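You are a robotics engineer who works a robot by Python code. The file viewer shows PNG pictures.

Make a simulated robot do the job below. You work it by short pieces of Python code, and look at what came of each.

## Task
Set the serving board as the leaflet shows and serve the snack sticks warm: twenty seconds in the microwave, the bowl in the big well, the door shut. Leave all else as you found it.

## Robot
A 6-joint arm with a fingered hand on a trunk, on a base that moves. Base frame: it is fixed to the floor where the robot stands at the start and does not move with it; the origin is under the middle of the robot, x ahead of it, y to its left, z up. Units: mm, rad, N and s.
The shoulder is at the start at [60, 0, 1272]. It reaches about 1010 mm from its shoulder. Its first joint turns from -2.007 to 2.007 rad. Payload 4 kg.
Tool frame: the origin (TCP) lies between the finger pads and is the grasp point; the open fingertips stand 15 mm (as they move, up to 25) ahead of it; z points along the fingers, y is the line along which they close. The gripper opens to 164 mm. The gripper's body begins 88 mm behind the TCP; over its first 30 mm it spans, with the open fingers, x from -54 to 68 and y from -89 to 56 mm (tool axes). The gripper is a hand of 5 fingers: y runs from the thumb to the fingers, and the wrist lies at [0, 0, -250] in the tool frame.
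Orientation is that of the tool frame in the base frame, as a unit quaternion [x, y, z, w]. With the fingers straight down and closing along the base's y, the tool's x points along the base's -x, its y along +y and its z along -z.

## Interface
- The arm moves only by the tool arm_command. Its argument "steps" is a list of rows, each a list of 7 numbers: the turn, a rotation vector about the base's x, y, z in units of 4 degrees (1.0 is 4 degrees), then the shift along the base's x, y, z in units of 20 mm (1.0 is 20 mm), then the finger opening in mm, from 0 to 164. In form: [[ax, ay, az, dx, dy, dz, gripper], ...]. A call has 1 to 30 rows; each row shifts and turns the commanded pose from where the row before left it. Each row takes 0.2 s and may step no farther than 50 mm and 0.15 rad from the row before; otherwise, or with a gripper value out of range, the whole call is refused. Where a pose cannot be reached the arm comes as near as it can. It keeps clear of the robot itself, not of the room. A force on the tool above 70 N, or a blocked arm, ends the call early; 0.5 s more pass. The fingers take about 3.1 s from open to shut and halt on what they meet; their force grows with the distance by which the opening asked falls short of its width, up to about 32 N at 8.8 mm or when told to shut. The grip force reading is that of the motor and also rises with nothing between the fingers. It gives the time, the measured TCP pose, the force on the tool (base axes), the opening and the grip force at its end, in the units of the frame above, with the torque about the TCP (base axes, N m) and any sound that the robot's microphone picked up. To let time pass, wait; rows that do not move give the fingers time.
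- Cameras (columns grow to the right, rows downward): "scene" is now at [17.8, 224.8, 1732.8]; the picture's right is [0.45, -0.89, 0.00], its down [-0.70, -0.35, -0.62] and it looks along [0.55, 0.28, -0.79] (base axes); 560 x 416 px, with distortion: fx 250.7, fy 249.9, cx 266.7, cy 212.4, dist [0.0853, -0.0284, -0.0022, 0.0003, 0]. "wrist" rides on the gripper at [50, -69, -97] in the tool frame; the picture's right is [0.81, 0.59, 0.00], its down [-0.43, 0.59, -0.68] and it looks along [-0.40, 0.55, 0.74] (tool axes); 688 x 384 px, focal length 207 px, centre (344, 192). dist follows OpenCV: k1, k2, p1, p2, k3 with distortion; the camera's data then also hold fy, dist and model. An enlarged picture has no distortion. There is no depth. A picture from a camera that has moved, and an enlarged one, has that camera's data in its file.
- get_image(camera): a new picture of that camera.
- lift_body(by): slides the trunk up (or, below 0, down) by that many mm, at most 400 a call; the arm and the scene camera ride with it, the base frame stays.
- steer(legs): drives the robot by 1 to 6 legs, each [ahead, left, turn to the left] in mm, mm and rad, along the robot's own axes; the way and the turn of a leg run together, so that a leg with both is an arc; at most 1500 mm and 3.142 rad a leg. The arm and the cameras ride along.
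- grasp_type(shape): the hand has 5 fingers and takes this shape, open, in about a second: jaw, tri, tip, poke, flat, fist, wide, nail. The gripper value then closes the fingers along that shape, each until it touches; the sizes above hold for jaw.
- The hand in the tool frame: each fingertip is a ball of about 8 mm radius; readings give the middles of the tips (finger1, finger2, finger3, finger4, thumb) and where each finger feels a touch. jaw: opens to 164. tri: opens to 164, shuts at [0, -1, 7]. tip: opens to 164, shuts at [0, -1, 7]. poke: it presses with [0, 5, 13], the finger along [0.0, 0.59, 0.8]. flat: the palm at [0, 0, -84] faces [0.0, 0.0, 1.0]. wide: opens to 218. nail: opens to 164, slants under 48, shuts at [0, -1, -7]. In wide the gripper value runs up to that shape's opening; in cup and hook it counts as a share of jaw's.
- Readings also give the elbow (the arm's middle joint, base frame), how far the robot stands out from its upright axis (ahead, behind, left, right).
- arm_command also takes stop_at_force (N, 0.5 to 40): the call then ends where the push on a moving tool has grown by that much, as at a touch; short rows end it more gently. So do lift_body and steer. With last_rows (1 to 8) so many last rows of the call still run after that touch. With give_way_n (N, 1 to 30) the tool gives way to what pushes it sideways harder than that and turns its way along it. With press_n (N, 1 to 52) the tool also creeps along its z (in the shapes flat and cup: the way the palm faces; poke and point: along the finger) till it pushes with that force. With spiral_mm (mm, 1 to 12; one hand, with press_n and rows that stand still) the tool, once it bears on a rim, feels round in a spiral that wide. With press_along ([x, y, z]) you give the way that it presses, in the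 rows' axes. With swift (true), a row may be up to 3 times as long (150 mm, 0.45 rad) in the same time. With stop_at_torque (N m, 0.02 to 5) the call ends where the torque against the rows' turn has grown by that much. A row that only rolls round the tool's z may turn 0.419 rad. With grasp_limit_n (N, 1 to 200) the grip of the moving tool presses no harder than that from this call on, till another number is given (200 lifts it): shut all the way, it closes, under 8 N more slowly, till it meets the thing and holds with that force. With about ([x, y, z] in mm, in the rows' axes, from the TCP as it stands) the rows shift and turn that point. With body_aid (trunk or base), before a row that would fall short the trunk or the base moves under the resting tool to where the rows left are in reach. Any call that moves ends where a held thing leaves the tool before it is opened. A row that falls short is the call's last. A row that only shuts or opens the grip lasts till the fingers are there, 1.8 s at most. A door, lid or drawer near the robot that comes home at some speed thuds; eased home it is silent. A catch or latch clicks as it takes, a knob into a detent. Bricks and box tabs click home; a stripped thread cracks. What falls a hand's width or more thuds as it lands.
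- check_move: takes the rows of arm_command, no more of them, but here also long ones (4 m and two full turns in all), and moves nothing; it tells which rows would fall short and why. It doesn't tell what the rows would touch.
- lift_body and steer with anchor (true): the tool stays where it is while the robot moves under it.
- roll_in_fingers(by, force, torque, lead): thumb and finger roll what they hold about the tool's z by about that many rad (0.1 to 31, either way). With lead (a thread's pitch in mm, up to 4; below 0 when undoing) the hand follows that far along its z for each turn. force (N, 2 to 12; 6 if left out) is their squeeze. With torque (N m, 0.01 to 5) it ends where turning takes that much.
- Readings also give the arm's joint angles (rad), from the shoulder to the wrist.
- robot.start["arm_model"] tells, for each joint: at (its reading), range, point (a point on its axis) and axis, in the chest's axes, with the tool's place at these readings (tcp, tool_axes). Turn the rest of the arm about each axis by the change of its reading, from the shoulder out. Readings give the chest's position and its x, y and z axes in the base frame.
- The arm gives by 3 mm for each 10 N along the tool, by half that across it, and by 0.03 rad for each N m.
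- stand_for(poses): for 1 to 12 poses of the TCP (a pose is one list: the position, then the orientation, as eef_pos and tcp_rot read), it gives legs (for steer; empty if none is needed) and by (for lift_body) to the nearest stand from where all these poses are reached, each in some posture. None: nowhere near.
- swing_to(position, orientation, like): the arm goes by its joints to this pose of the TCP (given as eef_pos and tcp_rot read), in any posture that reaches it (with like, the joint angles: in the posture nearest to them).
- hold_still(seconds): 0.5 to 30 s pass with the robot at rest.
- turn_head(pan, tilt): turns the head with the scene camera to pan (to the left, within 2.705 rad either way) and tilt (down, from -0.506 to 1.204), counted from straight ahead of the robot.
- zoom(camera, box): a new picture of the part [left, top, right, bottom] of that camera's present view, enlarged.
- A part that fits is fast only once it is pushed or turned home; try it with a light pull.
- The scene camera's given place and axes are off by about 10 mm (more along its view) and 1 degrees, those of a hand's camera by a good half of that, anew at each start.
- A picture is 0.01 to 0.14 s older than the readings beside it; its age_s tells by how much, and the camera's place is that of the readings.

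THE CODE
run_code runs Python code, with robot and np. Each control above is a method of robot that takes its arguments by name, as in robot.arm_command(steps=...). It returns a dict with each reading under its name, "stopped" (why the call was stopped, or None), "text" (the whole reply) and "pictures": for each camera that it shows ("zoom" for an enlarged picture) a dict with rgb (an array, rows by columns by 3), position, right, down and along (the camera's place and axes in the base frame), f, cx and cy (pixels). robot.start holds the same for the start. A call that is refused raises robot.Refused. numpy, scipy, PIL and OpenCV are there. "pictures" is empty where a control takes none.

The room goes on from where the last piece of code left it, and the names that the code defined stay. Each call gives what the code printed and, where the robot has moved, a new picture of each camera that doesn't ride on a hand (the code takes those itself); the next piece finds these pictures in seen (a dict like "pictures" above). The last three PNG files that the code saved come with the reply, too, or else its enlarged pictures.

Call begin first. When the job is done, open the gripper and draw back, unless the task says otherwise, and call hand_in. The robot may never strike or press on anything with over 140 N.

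Request:
begin()

```text
The code runs in /workdir/runs/start0.
clock: 0.0
eef_pos: [517.8, -9.5, 1180.8]
tcp_rot: [0.0, 1.0, -0.001, -0.001]
wrist_force: [-0.2, 0.5, -0.2]
ft_torque: [-0.03, 0.0, 0.0]
finger_gap: 163.8
grip_force: 0.1
shape: jaw
fingertips: [[85.1, -27.8, 6.7], [52.7, 73.3, 6.8], [-52.8, 73.6, 7.3], [-85.2, -28.3, 7.3], [-0.4, -90.6, 7.4]]
joint angles: [0.024, 0.161, 0.0, 1.972, 0.0, 1.011, -1.595]
elbow: [154.6, -3.6, 1612.7]
trunk travel left (down, up): [-800.0, 190.0]
robot x, y, heading: [-3.9, 0.8, 0.003]
stands out: [615.0, 308.0, 308.0, 308.0]
chest position: [1.7, 1.5, 1272.0]
chest axes: [[1.0, 0.0, -0.0011], [0.0, 1.0, -0.0008], [0.0011, 0.0008, 1.0]]
head pan, tilt: [0.463, 0.902]
at 0 s; pictures: scene
```

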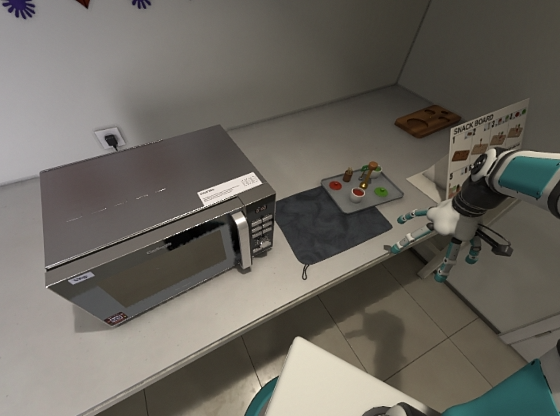

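```python
import json
print({k:(v if k not in('pictures',) else list(v.keys())) for k,v in robot.start.items()})
from PIL import Image
def save(p,name,scale=1):
    im=Image.fromarray(np.asarray(p['rgb']).astype(np.uint8))
    if scale!=1: im=im.resize((int(im.width*scale),int(im.height*scale)),Image.LANCZOS)
    im.save(name)
z1=robot.zoom(camera='scene',box=[430,85,550,205])
z2=robot.zoom(camera='scene',box=[310,145,410,220])
z3=robot.zoom(camera='scene',box=[185,165,295,280])
for z in (z1,z2,z3): print(z['text'], z['pictures']['zoom']['rgb'].shape)
```

```text
{'stopped': None, 'text': 'clock: 0.0\neef_pos: [517.8, -9.5, 1180.8]\ntcp_rot: [0.0, 1.0, -0.001, -0.001]\nwrist_force: [-0.2, 0.5, -0.2]\nft_torque: [-0.03, 0.0, 0.0]\nfinger_gap: 163.8\ngrip_force: 0.1\nshape: jaw\nfingertips: [[85.1, -27.8, 6.7], [52.7, 73.3, 6.8], [-52.8, 73.6, 7.3], [-85.2, -28.3, 7.3], [-0.4, -90.6, 7.4]]\njoint angles: [0.024, 0.161, 0.0, 1.972, 0.0, 1.011, -1.595]\nelbow: [154.6, -3.6, 1612.7]\ntrunk travel left (down, up): [-800.0, 190.0]\nrobot x, y, heading: [-3.9, 0.8, 0.003]\nstands out: [615.0, 308.0, 308.0, 308.0]\nchest position: [1.7, 1.5, 1272.0]\nchest axes: [[1.0, 0.0, -0.0011], [0.0, 1.0, -0.0008], [0.0011, 0.0008, 1.0]]\nhead pan, tilt: [0.463, 0.902]', 'clock': 0.0, 'eef_pos': [517.8, -9.5, 1180.8], 'tcp_rot': [0.0, 1.0, -0.001, -0.001], 'wrist_force': [-0.2, 0.5, -0.2], 'ft_torque': [-0.03, 0.0, 0.0], 'finger_gap': 163.8, 'grip_force': 0.1, 'shape': 'jaw', 'fingertips': [[85.1, -27.8, 6.7], [52.7, 73.3, 6.8], [-52.8, 73.6, 7.3], [-85.2, -28.3, 7.3], [-0.4, -90.6, 7.4]], 'joint angles': [0.024, 0.161, 0.0, 1.972, 0.0, 1.011, -1.595], 'elbow': [154.6, -3.6, 1612.7], 'trunk travel left (down, up)': [-800.0, 190.0], 'robot x, y, heading': [-3.9, 0.8, 0.003], 'stands out': [615.0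, 308.0, 308.0, 308.0], 'chest position': [1.7, 1.5, 1272.0], 'chest axes': [[1.0, 0.0, -0.0011], [0.0, 1.0, -0.0008], [0.0011, 0.0008, 1.0]], 'head pan, tilt': [0.463, 0.902], 'pictures': ['scene', 'wrist'], 'arm_model': {'at': [0.02426, 0.1597, 0.0, 1.97205, -0.00017, 1.00985, -1.59506], 'range': [[-1.95477, 1.95477], [-0.31416, 2.70526], [0.0, 0.0], [0.03491, 2.56563], [-2.86234, 2.86234], [-1.41372, 1.41372], [-3.00197, 3.00197]], 'point': [[58.7, -1.0, -99.6], [58.6, -1.1, 0.4], [75.3, -1.6, 104.9], [152.8, -3.6, 342.6], [283.1, -6.8, 306.9], [515.9, -12.3, 160.9], [516.0, -12.3, 90.9]], 'axis': [[0.0011, 0.0008, -1.0], [0.0243, 0.9997, 0.0009], [0.0, 0.0, 0.0], [0.0243, 0.9997, 0.0009], [0.847, -0.0201, -0.5312], [0.0242, 0.9997, 0.0008], [0.001, 0.0008, -1.0]], 'slides': [False, False, False, False, False, False, False], 'tcp': [516.2, -12.1, -89.2], 'tool_axes': [[-1.0, 0.0, -0.001], [0.0, 1.0, 0.0008], [0.001, 0.0008, -1.0]]}}
3.58 times; it has an f, cx and cy of its own (414, 560, 3)
5.55 times; it has an f, cx and cy of its own (414, 560, 3)
3.60 times; it has an f, cx and cy of its own (414, 560, 3)
at 0 s; pictures: 002_zoom.png, 003_zoom.png, 004_zoom.png
```

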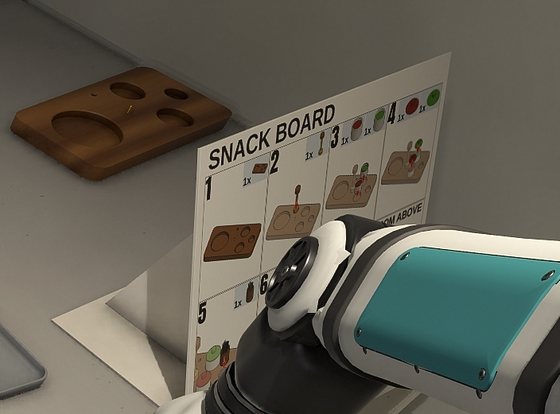

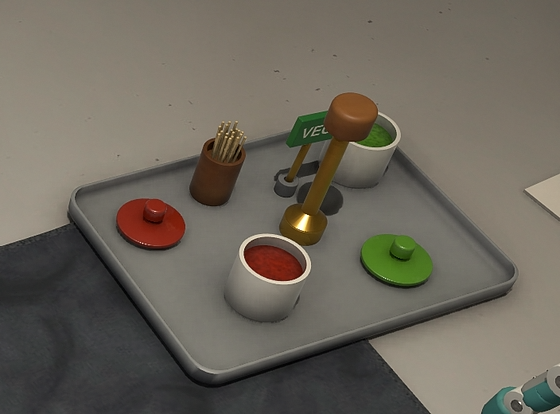

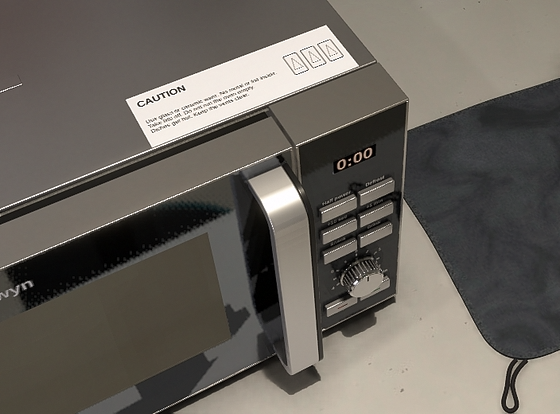

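```python
w=robot.get_image(camera='wrist')
p=w['pictures']['wrist']
print({k:v for k,v in p.items() if k!='rgb'})
save(p,'w.png',1.5)
print({k:v for k,v in robot.start['pictures']['scene'].items() if k!='rgb'})
r=robot.turn_head(pan=1.2,tilt=0.8)
s=robot.get_image(camera='scene')['pictures']['scene']; save(s,'s1.png',1.5)
r=robot.turn_head(pan=-0.6,tilt=0.8)
s=robot.get_image(camera='scene')['pictures']['scene']; save(s,'s2.png',1.5)
```

```text
{'position': array([ 469.4,  -79. , 1278.5]), 'right': array([-8.098e-01,  5.867e-01, -4.000e-04]), 'down': array([0.4317, 0.5964, 0.6767]), 'along': array([ 0.3973,  0.5478, -0.7363]), 'f': 207.2, 'cx': 344.0, 'cy': 192.0, 'age_s': 0.04}
{'position': array([  17.8,  224.8, 1732.8]), 'right': array([ 4.468e-01, -8.946e-01,  3.000e-04]), 'down': array([-0.7027, -0.3512, -0.6188]), 'along': array([ 0.5537,  0.2763, -0.7856]), 'f': 250.7, 'cx': 266.7, 'cy': 212.4, 'fy': 249.9, 'dist': array([ 0.0853, -0.0284, -0.0022,  0.0003,  0.    ]), 'model': 'radial', 'age_s': 0.035}
at 4 s; pictures: scene, w.png, s1.png, s2.png
```

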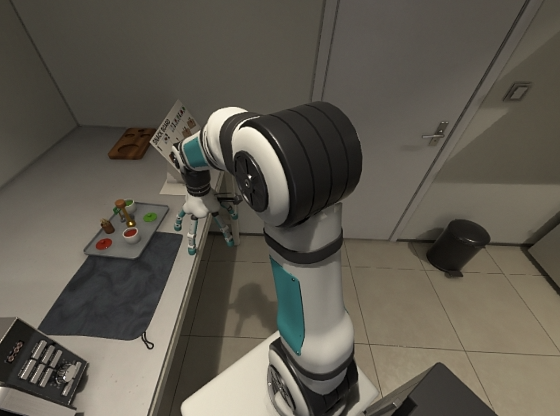

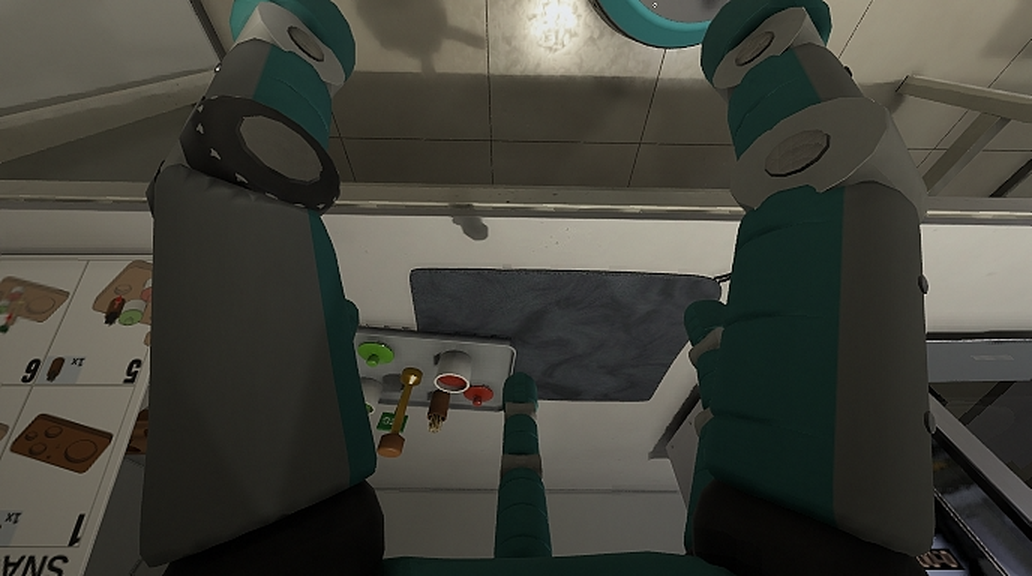

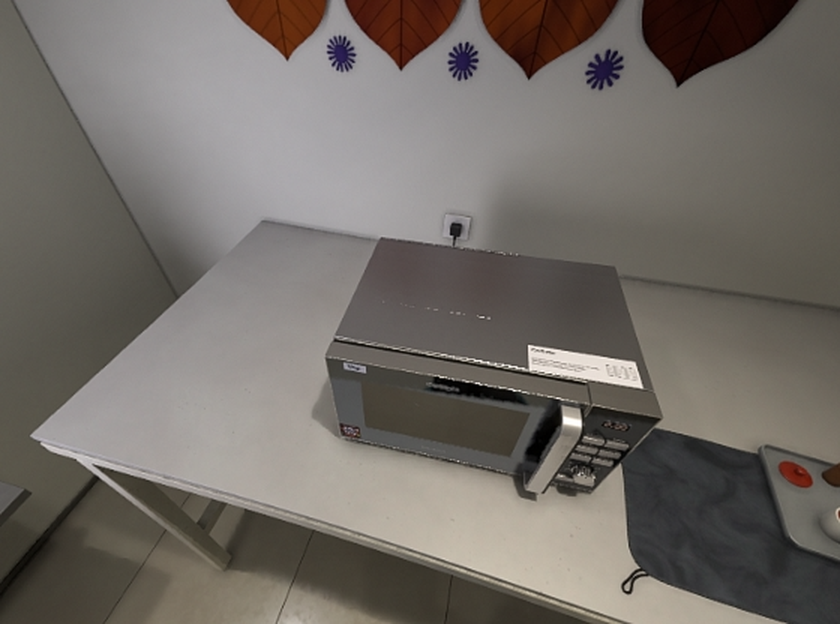

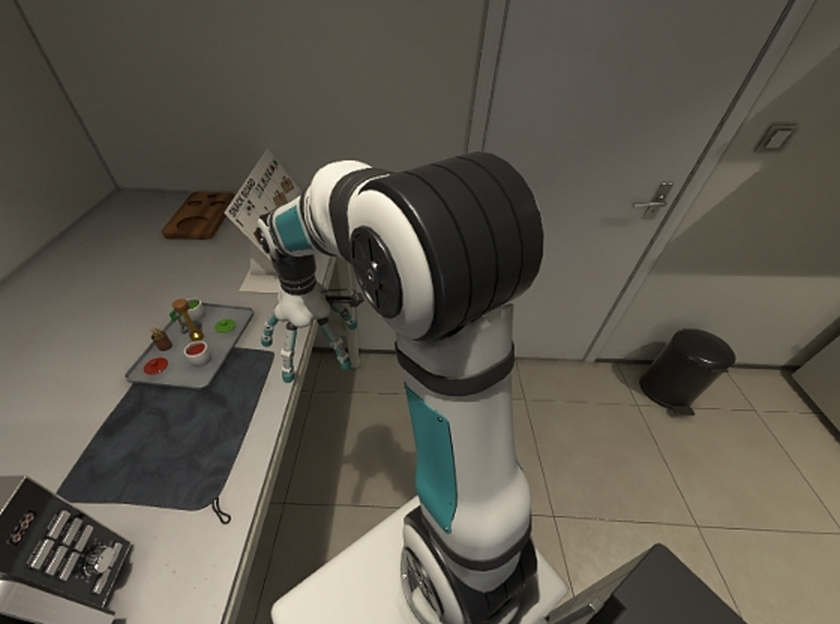

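```python
import cv2
from scipy.spatial.transform import Rotation as Rot
np.set_printoptions(precision=1,suppress=True)
def ray(p,u,v):
    if p.get('dist') is not None:
        K=np.array([[p['f'],0,p['cx']],[0,p.get('fy',p['f']),p['cy']],[0,0,1]])
        x,y=cv2.undistortPoints(np.array([[[u,v]]],float),K,np.array(p['dist']))[0,0]
    else:
        x=(u-p['cx'])/p['f']; y=(v-p['cy'])/p.get('fy',p['f'])
    d=x*np.array(p['right'])+y*np.array(p['down'])+np.array(p['along'])
    return np.array(p['position'],float),d/np.linalg.norm(d)
def onz(p,u,v,z):
    o,d=ray(p,u,v); return o+d*(z-o[2])/d[2]
def proj(p,X):
    X=np.array(X,float)-p['position']
    c=np.array([X@p['right'],X@p['down'],X@p['along']])
    if p.get('dist') is not None:
        K=np.array([[p['f'],0,p['cx']],[0,p.get('fy',p['f']),p['cy']],[0,0,1]])
        return cv2.projectPoints(c[None],np.zeros(3),np.zeros(3),K,np.array(p['dist']))[0][0,0]
    return np.array([p['cx']+p['f']*c[0]/c[2],p['cy']+p.get('fy',p['f'])*c[1]/c[2]])
def tri(obs):
    A=np.zeros((3,3));b=np.zeros(3);R=[]
    for p,u,v in obs:
        o,d=ray(p,u,v);M=np.eye(3)-np.outer(d,d);A+=M;b+=M@o;R.append((o,M))
    X=np.linalg.solve(A,b)
    return X,[round(float(np.linalg.norm(M@(X-o))),1) for o,M in R]
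S={}
def upd(r):
    global S
    if 'eef_pos' in r: S=r
    return r
def brief(r):
    keys=['stopped','clock','eef_pos','tcp_rot','wrist_force','ft_torque','finger_gap','grip_force','joint angles']
    print({k:r.get(k) for k in keys})
    for l in r['text'].split('\n'):
        k=l.split(':')[0]
        if k not in keys+['shape','fingertips','elbow','trunk travel left (down, up)','robot x, y, heading','stands out','chest position','chest axes','head pan, tilt']: print('  >',l)
def pose():
    return np.array(S['eef_pos'],float),Rot.from_quat(S['tcp_rot'])
def rows_to(P,R,g,p0=None,R0=None,step=40,astep=0.12,n=None):
    if p0 is None: p0,R0=pose()
    if R is None: R=R0
    d=np.array(P,float)-p0; rv=(R*R0.inv()).as_rotvec()
    if n is None: n=int(max(1,np.ceil(np.linalg.norm(d)/step),np.ceil(np.linalg.norm(rv)/astep)))
    return [list(np.r_[rv/n/np.radians(4),d/n/20,g].astype(float))]*n
upd(r)
r=upd(robot.arm_command(steps=rows_to([330,-300,1250],None,164)))
brief(r); print(r['pictures'].keys())
r=upd(robot.turn_head(pan=0.0,tilt=0.75))
```

```text
{'stopped': None, 'clock': 6.0, 'eef_pos': [330.3, -303.8, 1249.3], 'tcp_rot': [0.0, 1.0, 0.0, -0.001], 'wrist_force': [0.1, 0.1, -0.5], 'ft_torque': [0.0, -0.02, 0.0], 'finger_gap': 163.8, 'grip_force': 0.0, 'joint angles': [0.846, -0.056, 0.0, 2.039, 0.0, 1.159, -2.417]}
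  > joints allow a turn about the tool's z of: [5.411, -0.524]
dict_keys([])
at 7 s; pictures: scene
```

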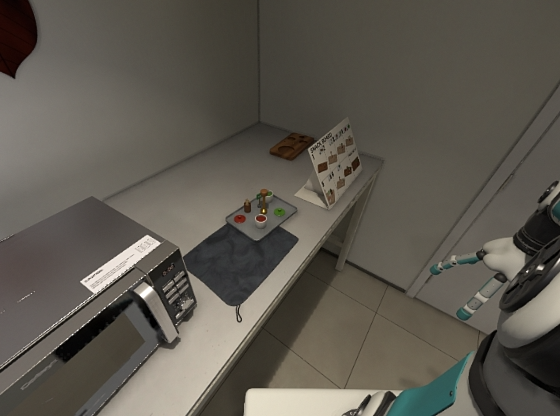

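```python
s0=robot.start['pictures']['scene']; w0=p
print(tri([(s0,335,185),(w0,479/1.5,395/1.5)]))
print(tri([(s0,381,191),(w0,375/1.5,352/1.5)]))
print(tri([(s0,392,228),(w0,411/1.5,269/1.5)]))
print(tri([(s0,305,265),(w0,717/1.5,281/1.5)]))
z=robot.zoom(camera='scene',box=[285,110,385,215])
```

```text
(array([813.2, 299. , 991.3]), [14.2, 14.2])
(array([876. , 121.7, 977.2]), [14.5, 14.5])
(array([725.9,  49.1, 950.7]), [11.7, 11.7])
(array([412.4, 281.7, 978.6]), [3.8, 3.8])
at 7 s; pictures: 014_zoom.png
```

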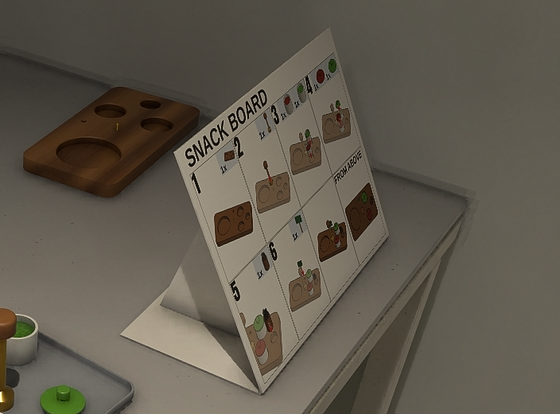

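```python
s1=seen['scene']
for nm,(u,v) in dict(edge1=(201,400),edge2=(300,268),cornerR=(384,159),backR=(259,122),board=(292,146),leafL=(329,209),leafR=(362,171),tray=(260,213),mwFR=(196,305)).items():
    print(nm,onz(s1,u,v,950))
for nm,(u,v) in dict(e1=(100,405),e2=(300,300),e3=(400,250),mwL=(112,326),mwR=(268,252),wall=(20,180),wall2=(330,102)).items():
    print(nm,onz(s0,u,v,950))
print(S['text'])
```

```text
edge1 [190.8 351.3 950. ]
edge2 [582.6  59.9 950. ]
cornerR [1350.  -506.2  950. ]
backR [1882.4  240.8  950. ]
board [1519.1   20.5  950. ]
leafL [ 912.6 -108.7  950. ]
leafR [1227.6 -346.7  950. ]
tray [885.5 215.5 950. ]
mwFR [439.8 418.1 950. ]
e1 [-137.1  593.4  950. ]
e2 [305.9 253.5 950. ]
e3 [626.8   9.8 950. ]
mwL [  1.8 709.3 950. ]
mwR [411.9 416.2 950. ]
wall [ 261.6 1496.5  950. ]
wall2 [1479.5  537.4  950. ]
clock: 7.4
eef_pos: [330.4, -303.7, 1249.3]
tcp_rot: [0.0, 1.0, -0.001, -0.001]
wrist_force: [0.0, 0.0, 0.4]
ft_torque: [0.01, -0.02, -0.03]
finger_gap: 163.8
grip_force: 0.1
shape: jaw
fingertips: [[85.1, -27.8, 6.7], [52.7, 73.3, 6.8], [-52.8, 73.6, 7.3], [-85.2, -28.3, 7.3], [-0.4, -90.6, 7.4]]
joint angles: [0.845, -0.056, 0.0, 2.039, -0.002, 1.159, -2.416]
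elbow: [69.9, -12.7, 1626.9]
trunk travel left (down, up): [-800.0, 190.0]
robot x, y, heading: [-3.9, 0.8, 0.003]
stands out: [426.0, 308.0, 308.0, 402.0]
chest position: [1.1, 0.1, 1271.2]
chest axes: [[1.0, 0.0, -0.0004], [0.0, 1.0, -0.0001], [0.0004, 0.0001, 1.0]]
head pan, tilt: [-0.002, 0.75]
at 7 s; pictures: none, as the robot has not moved
```

```python
ims=[]
for pan in (-1.5,-2.7,2.7,1.8):
    r=upd(robot.turn_head(pan=pan,tilt=0.7))
    s=robot.get_image(camera='scene')['pictures']['scene']; ims.append(s['rgb'])
Image.fromarray(np.vstack([np.hstack(ims[:2]),np.hstack(ims[2:])]).astype(np.uint8)).save('room.png')
r=upd(robot.turn_head(pan=0,tilt=0.75))
```

```text
at 20 s; pictures: scene, room.png
```

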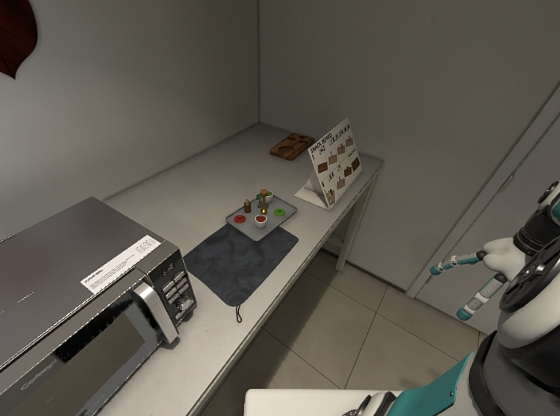

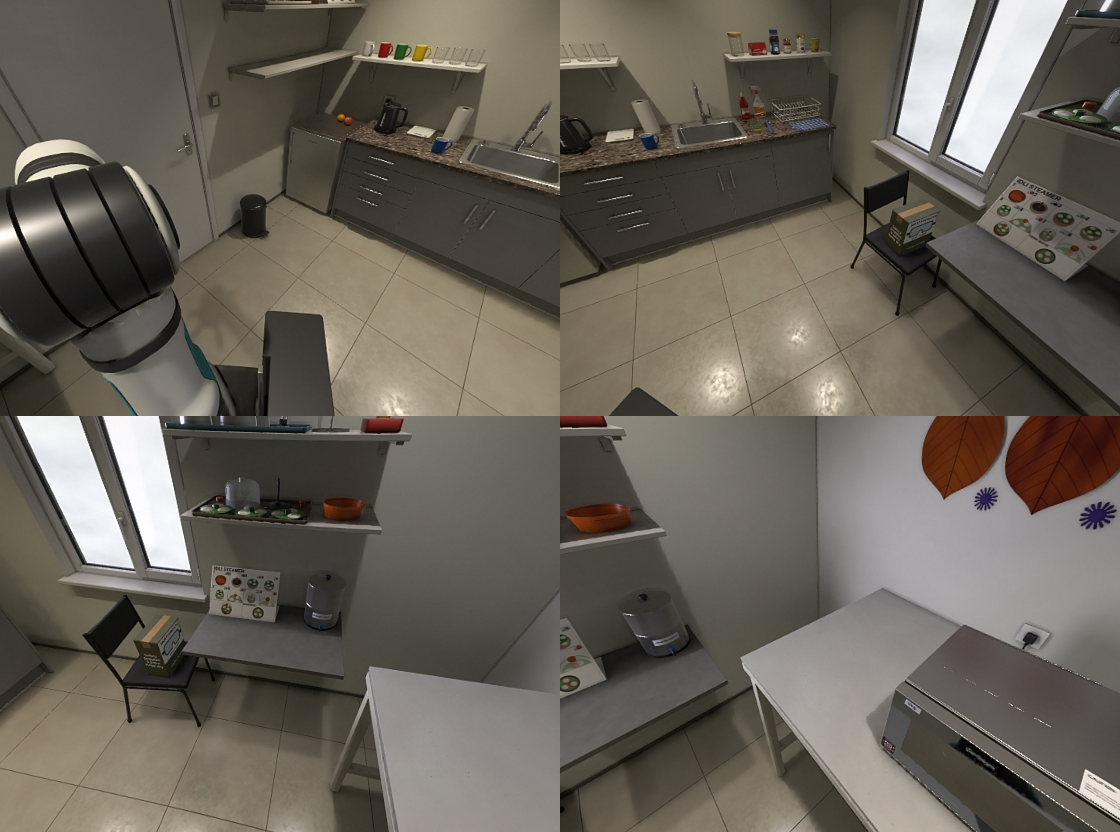

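```python
TH=-0.636
RT=Rot.from_euler('z',TH)
def T2B(X): return RT.apply(np.array(X,float))
def B2T(X): return RT.inv().apply(np.array(X,float))
def basepose():
    x,y,h=S['robot x, y, heading']; t=B2T([x,y,0]); return t[0],t[1],h-TH-np.pi/2
def drive(U,V,hd=None,turn_first=True,**kw):
    # hd: heading relative to facing the table (left positive)
    x,y,h=S['robot x, y, heading']
    tgt=T2B([U,V,0])[:2]; H=h if hd is None else hd+TH+np.pi/2
    d=tgt-np.array([x,y]); legs=[]
    hh=H if turn_first else h
    a=[float(d@[np.cos(hh),np.sin(hh)]),float(d@[-np.sin(hh),np.cos(hh)]),0.]
    t=[0.,0.,float(H-h)]
    legs=[t,a] if turn_first else [a,t]
    legs=[l for l in legs if abs(l[0])+abs(l[1])>2 or abs(l[2])>0.005]
    r=upd(robot.steer(legs=legs,**kw)); print('base',np.round(basepose(),3),r['stopped']); return r
print(basepose())
r=drive(850,-80,-0.4)
r=upd(robot.turn_head(pan=0.05,tilt=0.75))
brief(r)
```

```text
(np.float64(-3.612650485899905), np.float64(-1.6729484351668398), -0.9317963267948965)
base [862.3 -90.9  -0.4] None
{'stopped': None, 'clock': 26.9, 'eef_pos': [1078.2, -686.3, 1249.2], 'tcp_rot': [-0.256, 0.967, -0.001, -0.001], 'wrist_force': [-0.2, -0.3, 0.6], 'ft_torque': [0.01, 0.01, 0.0], 'finger_gap': 163.8, 'grip_force': 0.0, 'joint angles': [0.846, -0.056, 0.0, 2.039, -0.002, 1.159, -2.416]}
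at 27 s; pictures: scene
```

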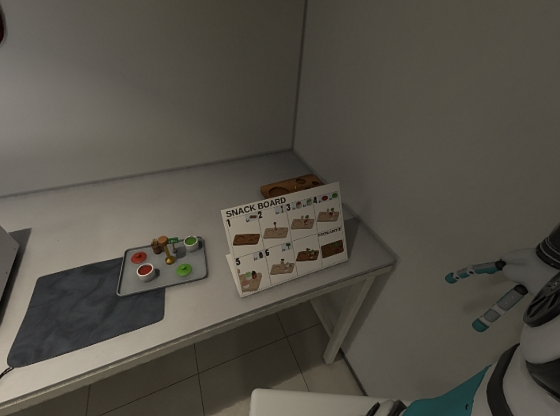

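```python
sA=seen['scene']
r=upd(robot.lift_body(by=-330))
r=upd(robot.turn_head(pan=-0.05,tilt=0.45))
s=robot.get_image(camera='scene')['pictures']['scene']; sB=s
print(B2T(s['position']))
```

```text
[ 718.7   25.  1448. ]
at 33 s; pictures: scene
```

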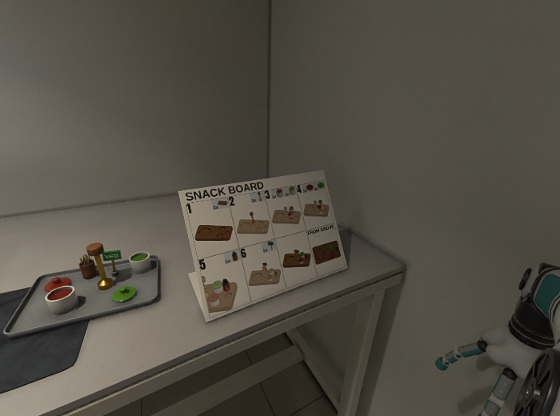

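```python
def zoom(box,name=None,cam='scene',scale=1.6):
    z=robot.zoom(camera=cam,box=[float(b) for b in box])['pictures']['zoom']
    if name: save(z,name,scale)
    return z
a=zoom([180,180,273,250],'a.png',2)
b=zoom([255,172,348,242],'b.png',2)
c=zoom([192,240,290,320],'c.png',2)
```

```text
Traceback (most recent call last):
  File "code9", line 6, in <module>
    a=zoom([180,180,273,250],'a.png',2)
  File "code9", line 3, in zoom
    z=robot.zoom(camera=cam,box=[float(b) for b in box])['pictures']['zoom']
      ~~~~~~~~~~^^^^^^^^^^^^^^^^^^^^^^^^^^^^^^^^^^^^^^^^
Refused: no such camera
at 33 s; pictures: none, as the robot has not moved
```

```python
a=zoom([265,222,358,292],'a.png',2)
b=zoom([35,235,165,330],'b.png',2)
```

```text
Traceback (most recent call last):
  File "code10", line 2, in <module>
    a=zoom([265,222,358,292],'a.png',2)
  File "code9", line 3, in zoom
    z=robot.zoom(camera=cam,box=[float(b) for b in box])['pictures']['zoom']
      ~~~~~~~~~~^^^^^^^^^^^^^^^^^^^^^^^^^^^^^^^^^^^^^^^^
Refused: no such camera
at 33 s; pictures: none, as the robot has not moved
```

```python
def zoom(box,name=None,scale=2,cam='scene'):
    z=robot.zoom(camera=cam,box=[float(b) for b in box])['pictures']['zoom']
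    if name: save(z,name,scale)
    return z
a=zoom([180,180,273,250],'a.png',2)
b=zoom([255,172,348,242],'b.png',2)
c=zoom([192,240,290,320],'c.png',2)
```

```text
at 33 s; pictures: a.png, b.png, c.png
```

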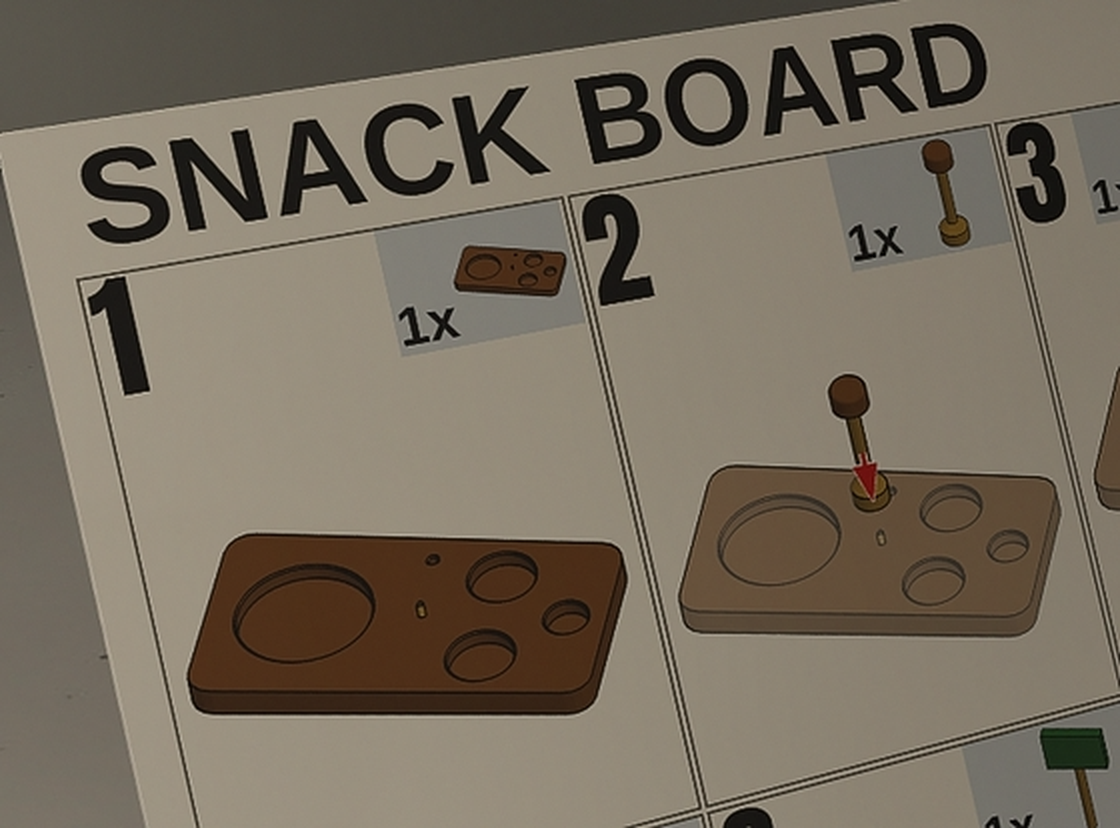

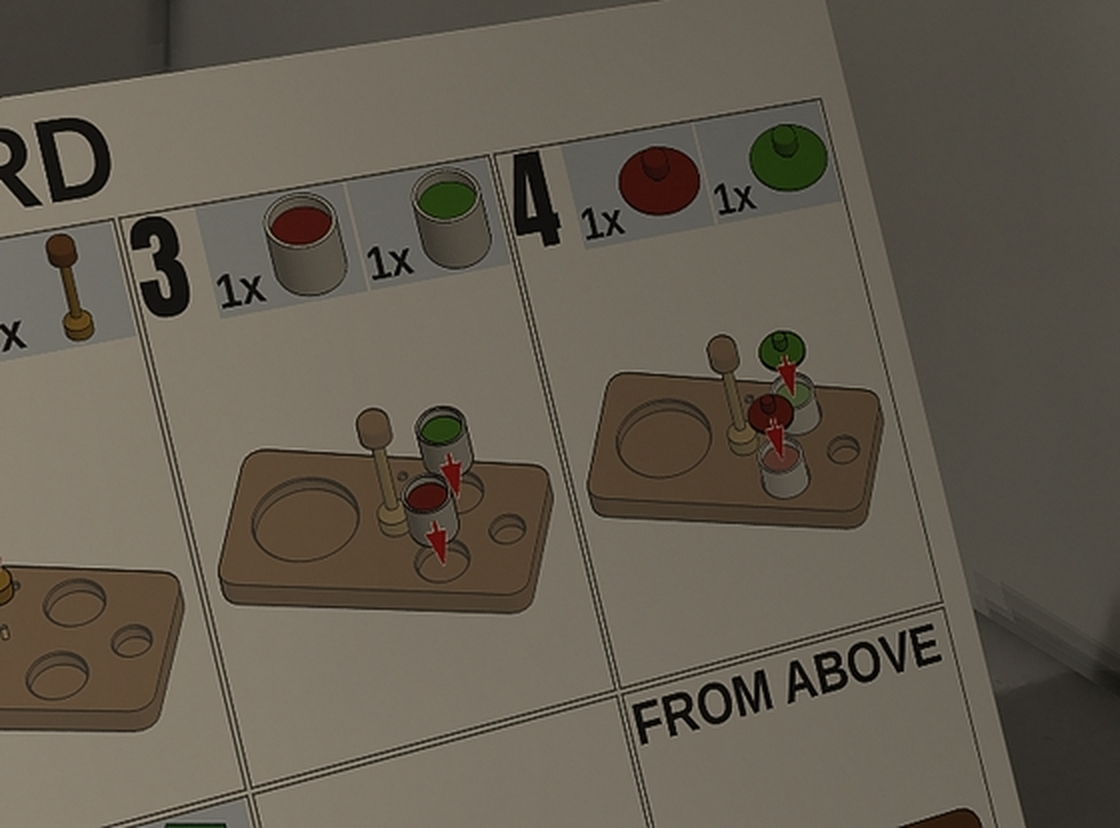

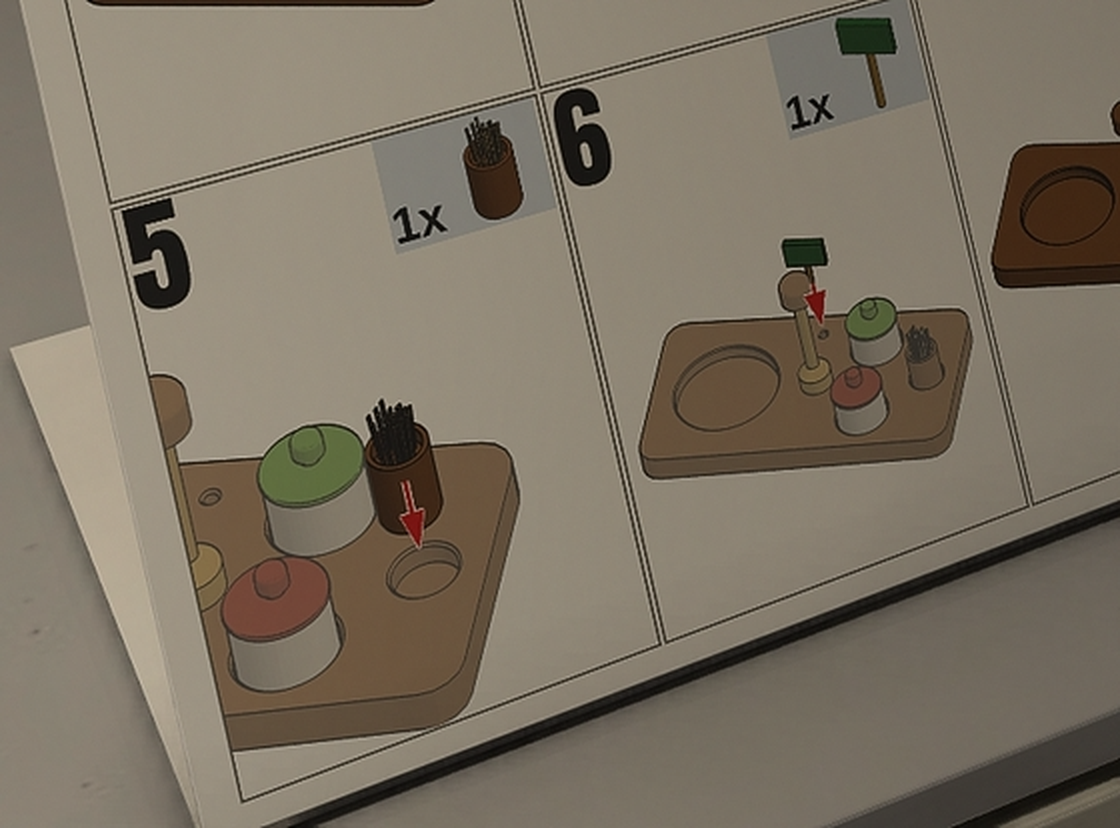

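```python
a=zoom([265,222,358,292],'a.png',2)
b=zoom([35,235,165,330],'b.png',2)
```

```text
at 33 s; pictures: a.png, b.png
```

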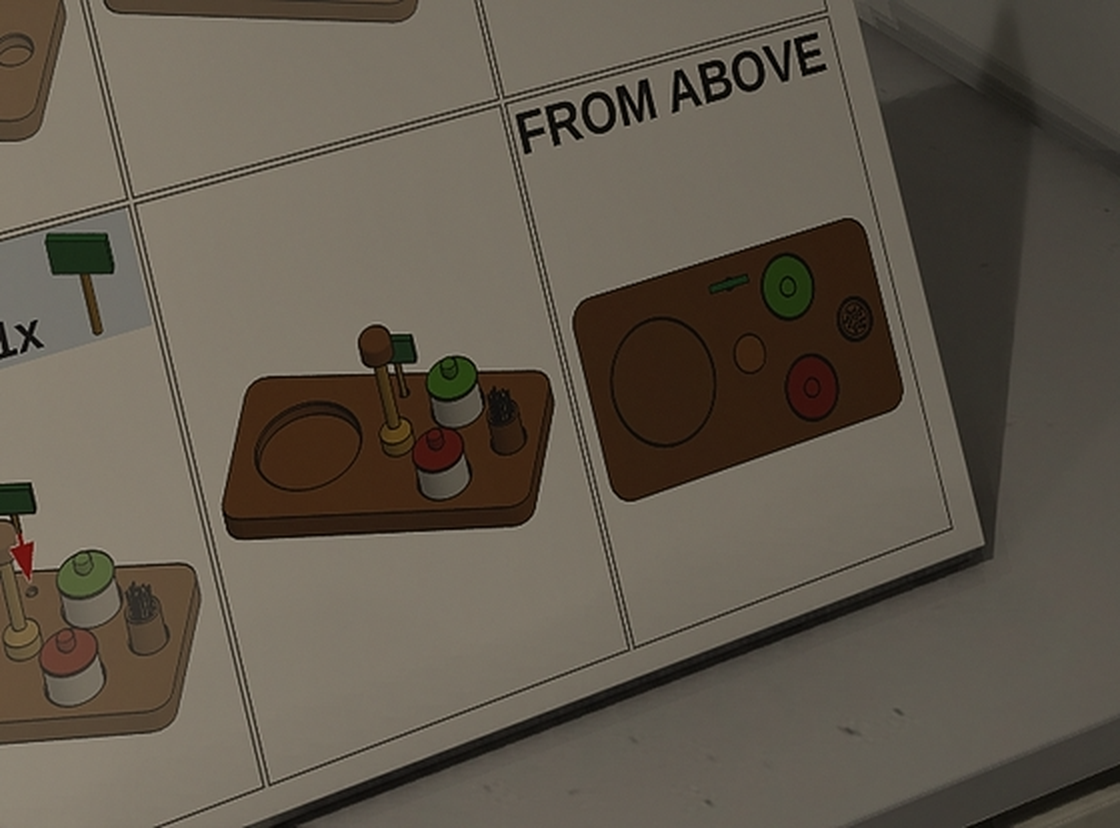

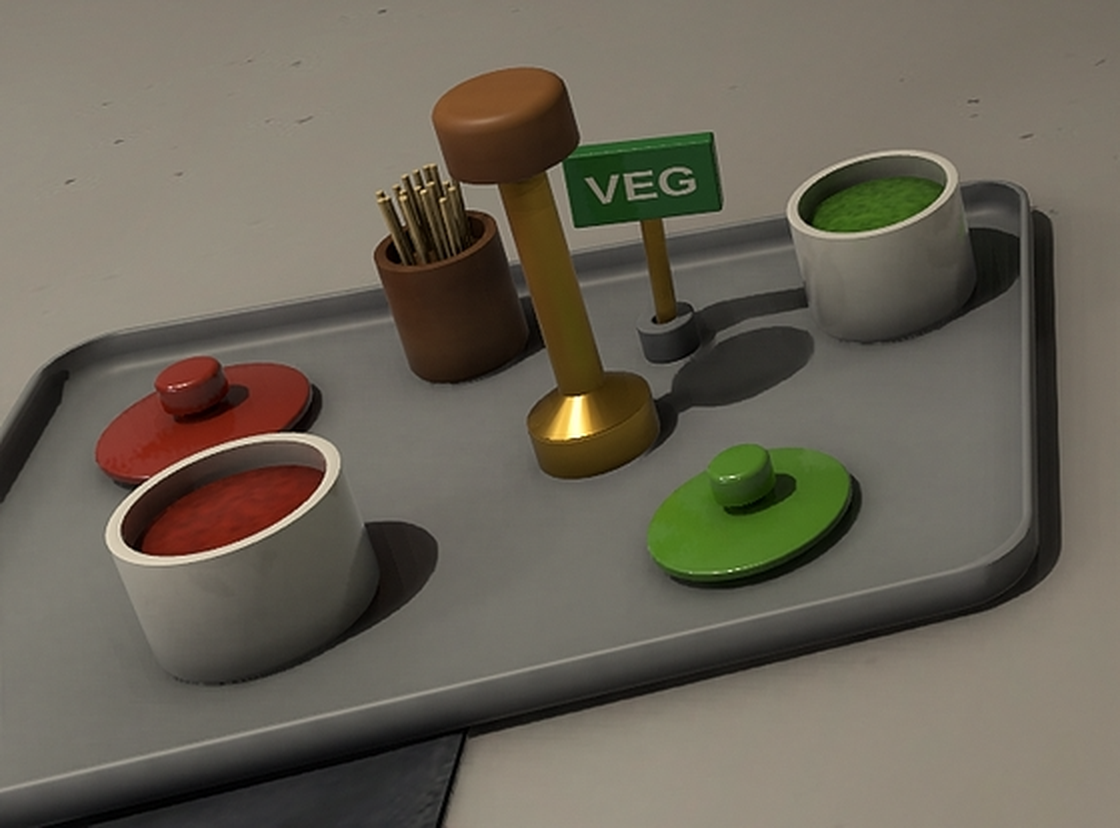

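```python
r=upd(robot.lift_body(by=400)); r=upd(robot.lift_body(by=110))
print(r['trunk travel left (down, up)'],r['eef_pos'])
r=drive(900,20,-0.2)
r=upd(robot.turn_head(pan=-0.1,tilt=0.85))
s=robot.get_image(camera='scene')['pictures']['scene']; sC=s
print(B2T(s['position']), B2T(r['eef_pos']), r['stands out'])
```

```text
[-980.0, 10.0] [1078.8, -687.6, 1428.3]
base [899.9  15.2  -0.2] None
[ 734.3   81.9 1917.4] [1265.2  281.2 1429.4] [426.0, 342.0, 308.0, 402.0]
at 44 s; pictures: scene
```

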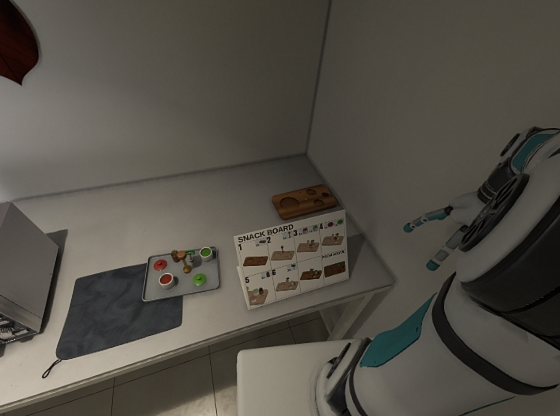

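```python
zb1=zoom([260,168,353,238],'a.png',2)
zt1=zoom([135,238,228,308],'b.png',2)
print(B2T(onz(sC,240,350,1350)))
```

```text
[ 721.6  222.5 1350. ]
at 44 s; pictures: a.png, b.png
```

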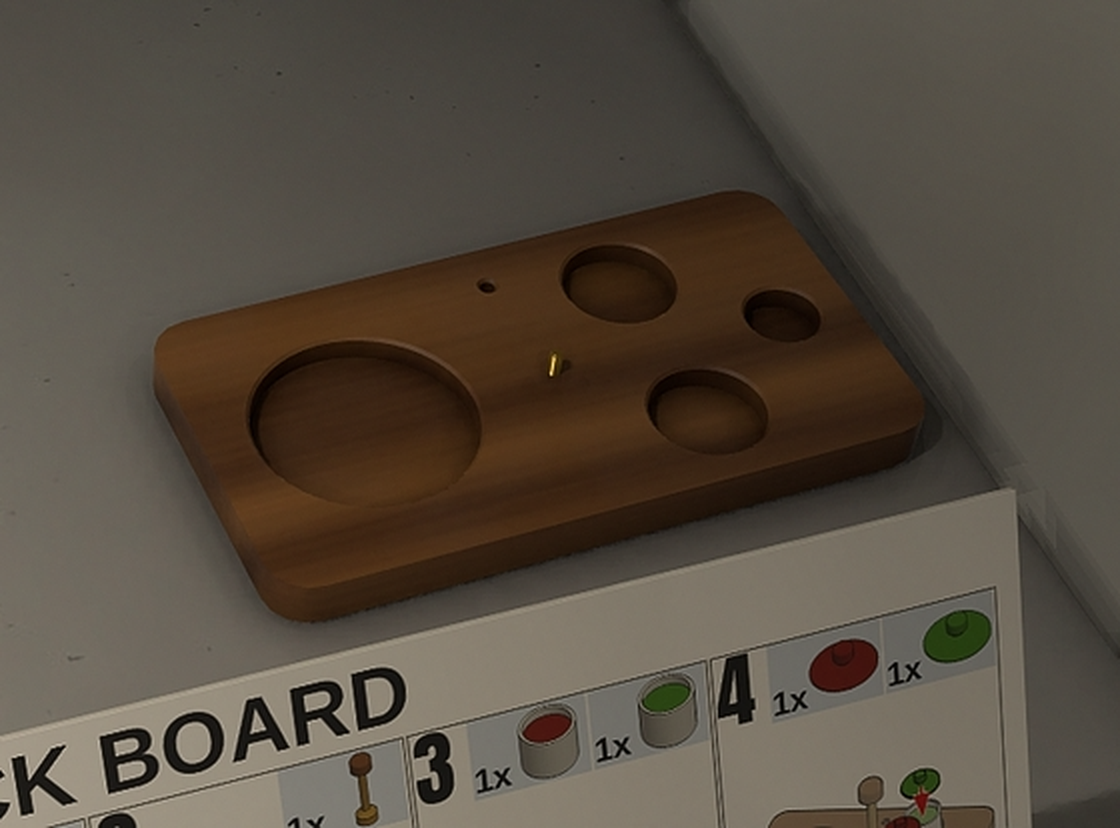

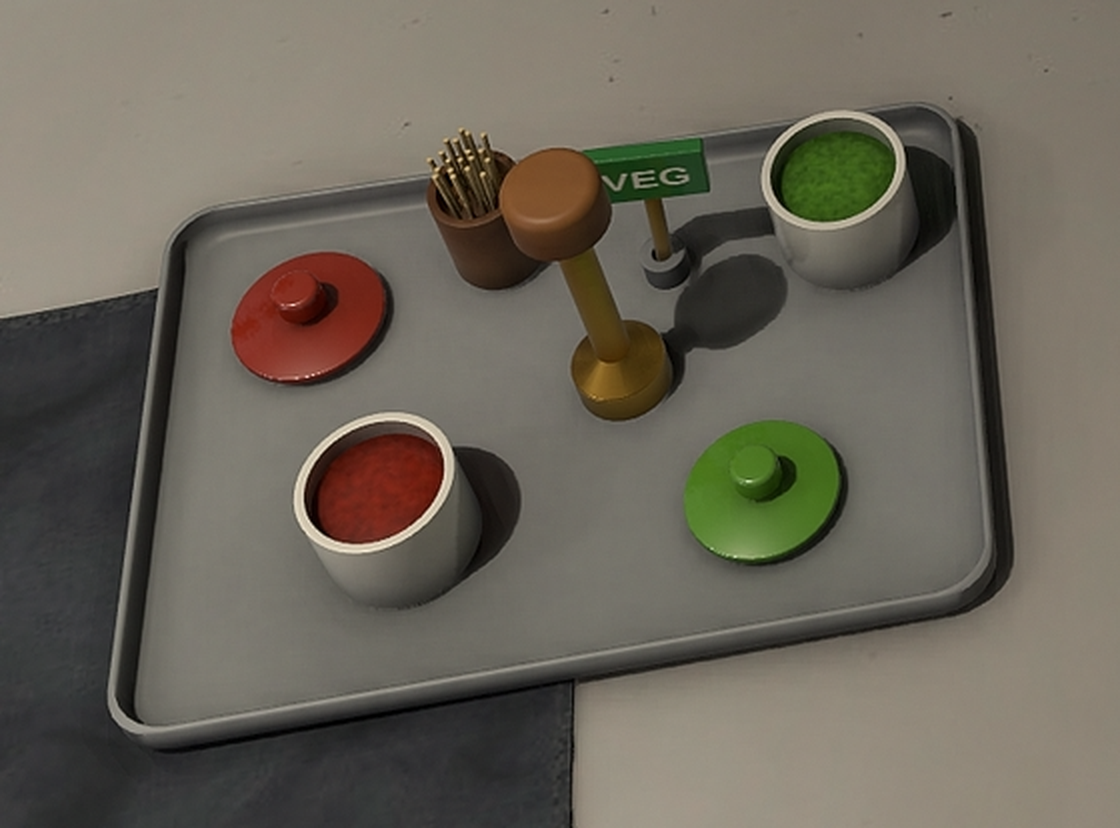

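```python
def Rdown(psi_deg): return Rot.from_euler('z',np.radians(psi_deg-90))*Rot.from_euler('y',np.pi)
def poseT():
    p,R=pose(); return B2T(p),RT.inv()*R
G=[164.]
def status(r=None):
    r=r or S
    p=B2T(r['eef_pos']);R=RT.inv()*Rot.from_quat(r['tcp_rot']);M=R.as_matrix()
    print('T',p,'z',np.round(M[:,2],3).tolist(),'psi',round(float(np.degrees(np.arctan2(M[1,1],M[0,1]))),1),'F',B2T(r['wrist_force']),'M',np.round(B2T(r['ft_torque']),2).tolist(),'gap',r['finger_gap'],'gf',r['grip_force'],'stop',r['stopped'],'q',r['joint angles'],'t',r['clock'])
    keys=['stopped','clock','eef_pos','tcp_rot','wrist_force','ft_torque','finger_gap','grip_force','joint angles','shape','fingertips','elbow','trunk travel left (down, up)','robot x, y, heading','stands out','chest position','chest axes','head pan, tilt']
    for l in r['text'].split('\n'):
        if l.split(':')[0] not in keys: print('  >',l)
def go(P=None,R=None,g=None,step=40,astep=0.12,n=None,tail=0,quiet=False,**kw):
    p0,R0=pose()
    if g is not None: G[0]=float(g)
    PB=p0 if P is None else T2B(P); RB=R0 if R is None else RT*R
    rows=rows_to(PB,RB,G[0],step=step,astep=astep,n=n)+[[0,0,0,0,0,0,G[0]]]*tail
    for i in range(0,len(rows),30):
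        r=upd(robot.arm_command(steps=rows[i:i+30],**kw))
        if r['stopped']: break
    if not quiet or r['stopped']: status(r)
    return r
def chk(P,R):
    rows=rows_to(T2B(P),RT*R,G[0],n=1)
    r=robot.check_move(steps=rows); print(r['text']); return r
def look(PT):
    # aim the head at table-frame point
    x,y,h=S['robot x, y, heading']; c=np.array(S['chest position'])
    cam=c+np.array([-225*np.sin(h),225*np.cos(h),465])
    d=T2B(PT)-cam
    pan=(np.arctan2(d[1],d[0])-h+np.pi)%(2*np.pi)-np.pi; tilt=np.arctan2(-d[2],np.hypot(d[0],d[1]))
    upd(robot.turn_head(pan=float(np.clip(pan,-2.7,2.7)),tilt=float(np.clip(tilt,-0.5,1.2))))
def snap(cam='scene'): return robot.get_image(camera=cam)['pictures'][cam]
r=drive(650,0,0,turn_first=False)
go([700,400,1400],Rdown(90))
look([700,450,1300])
```

```text
base [651.5   3.8  -0. ] None
T [ 700.8  399.4 1401. ] z [-0.001, -0.004, -1.0] psi 90.2 F [0.3 0.1 0.8] M [-0.0, 0.02, -0.02] gap 163.8 gf 0.1 stop None q [0.152, -0.222, 0.0, 2.274, 0.002, 1.094, -0.161] t 50.6
  > joints allow a turn about the tool's z of: [3.142, -2.793]
at 52 s; pictures: scene
```

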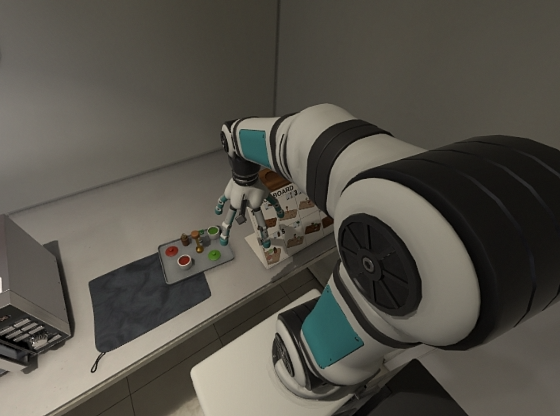

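```python
def zoomat(PT,half=47,name=None,scale=2,cam='scene',p=None):
    p=p or snap(cam)
    u,v=proj(p,T2B(PT)); H,W=p['rgb'].shape[:2]
    hw=half; hh=half*H/W
    u=np.clip(u,hw,W-hw); v=np.clip(v,hh,H-hh)
    return zoom([u-hw,v-hh,u+hw,v+hh],name,scale,cam)
def grip(g,n=2,**kw):
    G[0]=float(g)
    r=upd(robot.arm_command(steps=[[0,0,0,0,0,0,float(g)]]*n,**kw)); return r
def mosaic(ims,name,cols=2,scale=1):
    ims=[np.asarray(i['rgb'] if isinstance(i,dict) else i).astype(np.uint8) for i in ims]
    H=max(i.shape[0] for i in ims);W=max(i.shape[1] for i in ims)
    rows=(len(ims)+cols-1)//cols
    M=np.zeros((rows*H,cols*W,3),np.uint8)
    for k,i in enumerate(ims): M[(k//cols)*H:(k//cols)*H+i.shape[0],(k%cols)*W:(k%cols)*W+i.shape[1]]=i
    im=Image.fromarray(M)
    if scale!=1: im=im.resize((int(im.width*scale),int(im.height*scale)),Image.LANCZOS)
    im.save(name)
FT={}; ims=[]; wims=[]
for sh in ('jaw','tri','tip','nail'):
    upd(robot.grasp_type(shape=sh))
    for g in (164,100,70,50,30,15):
        r=grip(g); FT[sh,g]=np.array(r['fingertips']); print(sh,g,r['finger_gap'],r['fingertips'])
        if g in (70,30):
            ims.append(zoomat([700,400,1460],55)); wims.append(snap('wrist'))
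mosaic(ims[:4],'a.png');mosaic(ims[4:],'b.png');mosaic(wims,'c.png')
```

```text
jaw 164 163.8 [[85.1, -27.8, 6.7], [52.7, 73.3, 6.8], [-52.8, 73.6, 7.3], [-85.2, -28.3, 7.3], [-0.4, -90.6, 7.4]]
jaw 100 99.6 [[55.7, -18.3, 7.0], [35.2, 46.4, 7.1], [-33.6, 45.6, 7.1], [-54.5, -18.1, 6.8], [0.0, -57.8, 7.4]]
jaw 70 69.7 [[40.4, -13.1, 7.0], [24.5, 34.8, 6.9], [-24.9, 35.4, 6.5], [-39.8, -13.7, 6.7], [0.5, -43.3, 7.0]]
jaw 50 50.4 [[31.4, -9.8, 6.1], [18.9, 26.0, 6.9], [-19.2, 26.1, 5.8], [-31.2, -10.1, 6.2], [-0.5, -33.4, 5.9]]
jaw 30 29.1 [[15.6, -6.1, 3.8], [10.1, 14.5, 4.0], [-10.3, 14.1, 4.0], [-15.6, -4.7, 4.6], [0.0, -19.3, 5.1]]
jaw 15 15.2 [[13.7, -4.4, 6.0], [8.1, 11.8, 7.0], [-8.8, 11.6, 6.2], [-12.9, -5.1, 5.7], [0.3, -16.1, 5.3]]
tri 164 161.6 [[113.5, -35.8, -11.3], [53.0, 71.5, 7.3], [-52.9, 71.7, 6.1], [-112.3, -36.3, -9.7], [0.1, -89.6, 5.8]]
tri 100 100.3 [[111.8, -37.1, -11.5], [34.7, 46.4, 7.0], [-34.6, 45.7, 6.5], [-110.4, -36.0, -9.0], [0.1, -59.2, 7.1]]
tri 70 71.2 [[112.1, -37.2, -9.8], [25.2, 35.5, 6.3], [-24.9, 35.3, 5.4], [-109.2, -34.6, -7.0], [-0.1, -43.0, 5.3]]
tri 50 50.4 [[109.8, -35.5, -7.6], [19.1, 27.2, 6.6], [-20.7, 25.7, 6.8], [-113.1, -37.2, -11.5], [-0.1, -33.1, 5.7]]
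tri 30 28.7 [[109.9, -36.2, -9.5], [13.0, 17.2, 6.1], [-13.0, 18.2, 6.1], [-112.4, -36.9, -9.7], [-0.1, -22.5, 6.7]]
tri 15 14.2 [[112.5, -36.7, -10.0], [9.7, 12.9, 7.0], [-8.8, 13.1, 8.1], [-110.7, -35.9, -9.1], [0.4, -15.3, 6.2]]
tip 164 163.1 [[112.4, -37.5, -11.2], [52.5, 72.4, 7.1], [-53.0, 72.3, 5.8], [-110.7, -36.1, -9.8], [0.2, -90.8, 7.0]]
tip 100 98.9 [[112.4, -37.5, -11.2], [34.5, 46.1, 7.5], [-34.1, 47.0, 6.2], [-110.7, -35.6, -8.8], [0.0, -56.9, 7.1]]
tip 70 69.1 [[111.3, -36.2, -9.2], [25.1, 33.9, 6.0], [-24.3, 33.3, 5.9], [-113.4, -36.7, -11.0], [0.0, -43.2, 6.9]]
tip 50 48.1 [[112.1, -37.3, -10.4], [19.5, 25.7, 7.3], [-18.6, 26.2, 6.9], [-111.3, -35.7, -9.1], [0.2, -31.9, 6.8]]
tip 30 29.1 [[110.0, -35.9, -8.3], [12.6, 17.3, 6.7], [-13.6, 19.3, 7.7], [-112.0, -36.8, -10.9], [0.1, -22.4, 7.1]]
tip 15 15.5 [[105.1, -33.4, -5.0], [5.3, 5.9, 3.3], [-7.0, 5.8, 2.9], [-106.1, -35.2, -5.6], [0.3, -6.1, 1.1]]
nail 164 161.6 [[111.9, -36.4, -11.1], [53.2, 72.7, 6.3], [-53.3, 72.5, 6.4], [-113.0, -36.5, -11.1], [0.4, -88.9, 5.9]]
nail 100 99.2 [[112.9, -36.1, -10.8], [33.8, 45.6, 7.0], [-33.5, 46.1, 7.4], [-114.5, -37.0, -11.9], [-0.5, -58.1, 6.6]]
nail 70 69.7 [[113.5, -37.1, -11.5], [24.9, 33.5, 5.5], [-24.3, 33.8, 5.4], [-113.0, -36.4, -10.4], [-0.4, -41.4, 5.3]]
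nail 50 49.2 [[113.5, -37.1, -11.5], [19.3, 26.6, -7.0], [-19.0, 26.3, -5.7], [-110.1, -36.7, -7.5], [-0.3, -33.2, -6.5]]
nail 30 29.2 [[113.5, -37.1, -11.5], [12.9, 18.8, -7.2], [-12.9, 17.9, -8.1], [-110.1, -36.7, -7.5], [0.8, -23.5, -6.7]]
nail 15 15.2 [[109.0, -35.9, -6.5], [8.9, 12.2, -7.7], [-9.6, 13.0, -8.0], [-111.5, -37.1, -10.6], [0.7, -14.9, -7.9]]
at 90 s; pictures: scene, a.png, b.png, c.png
```

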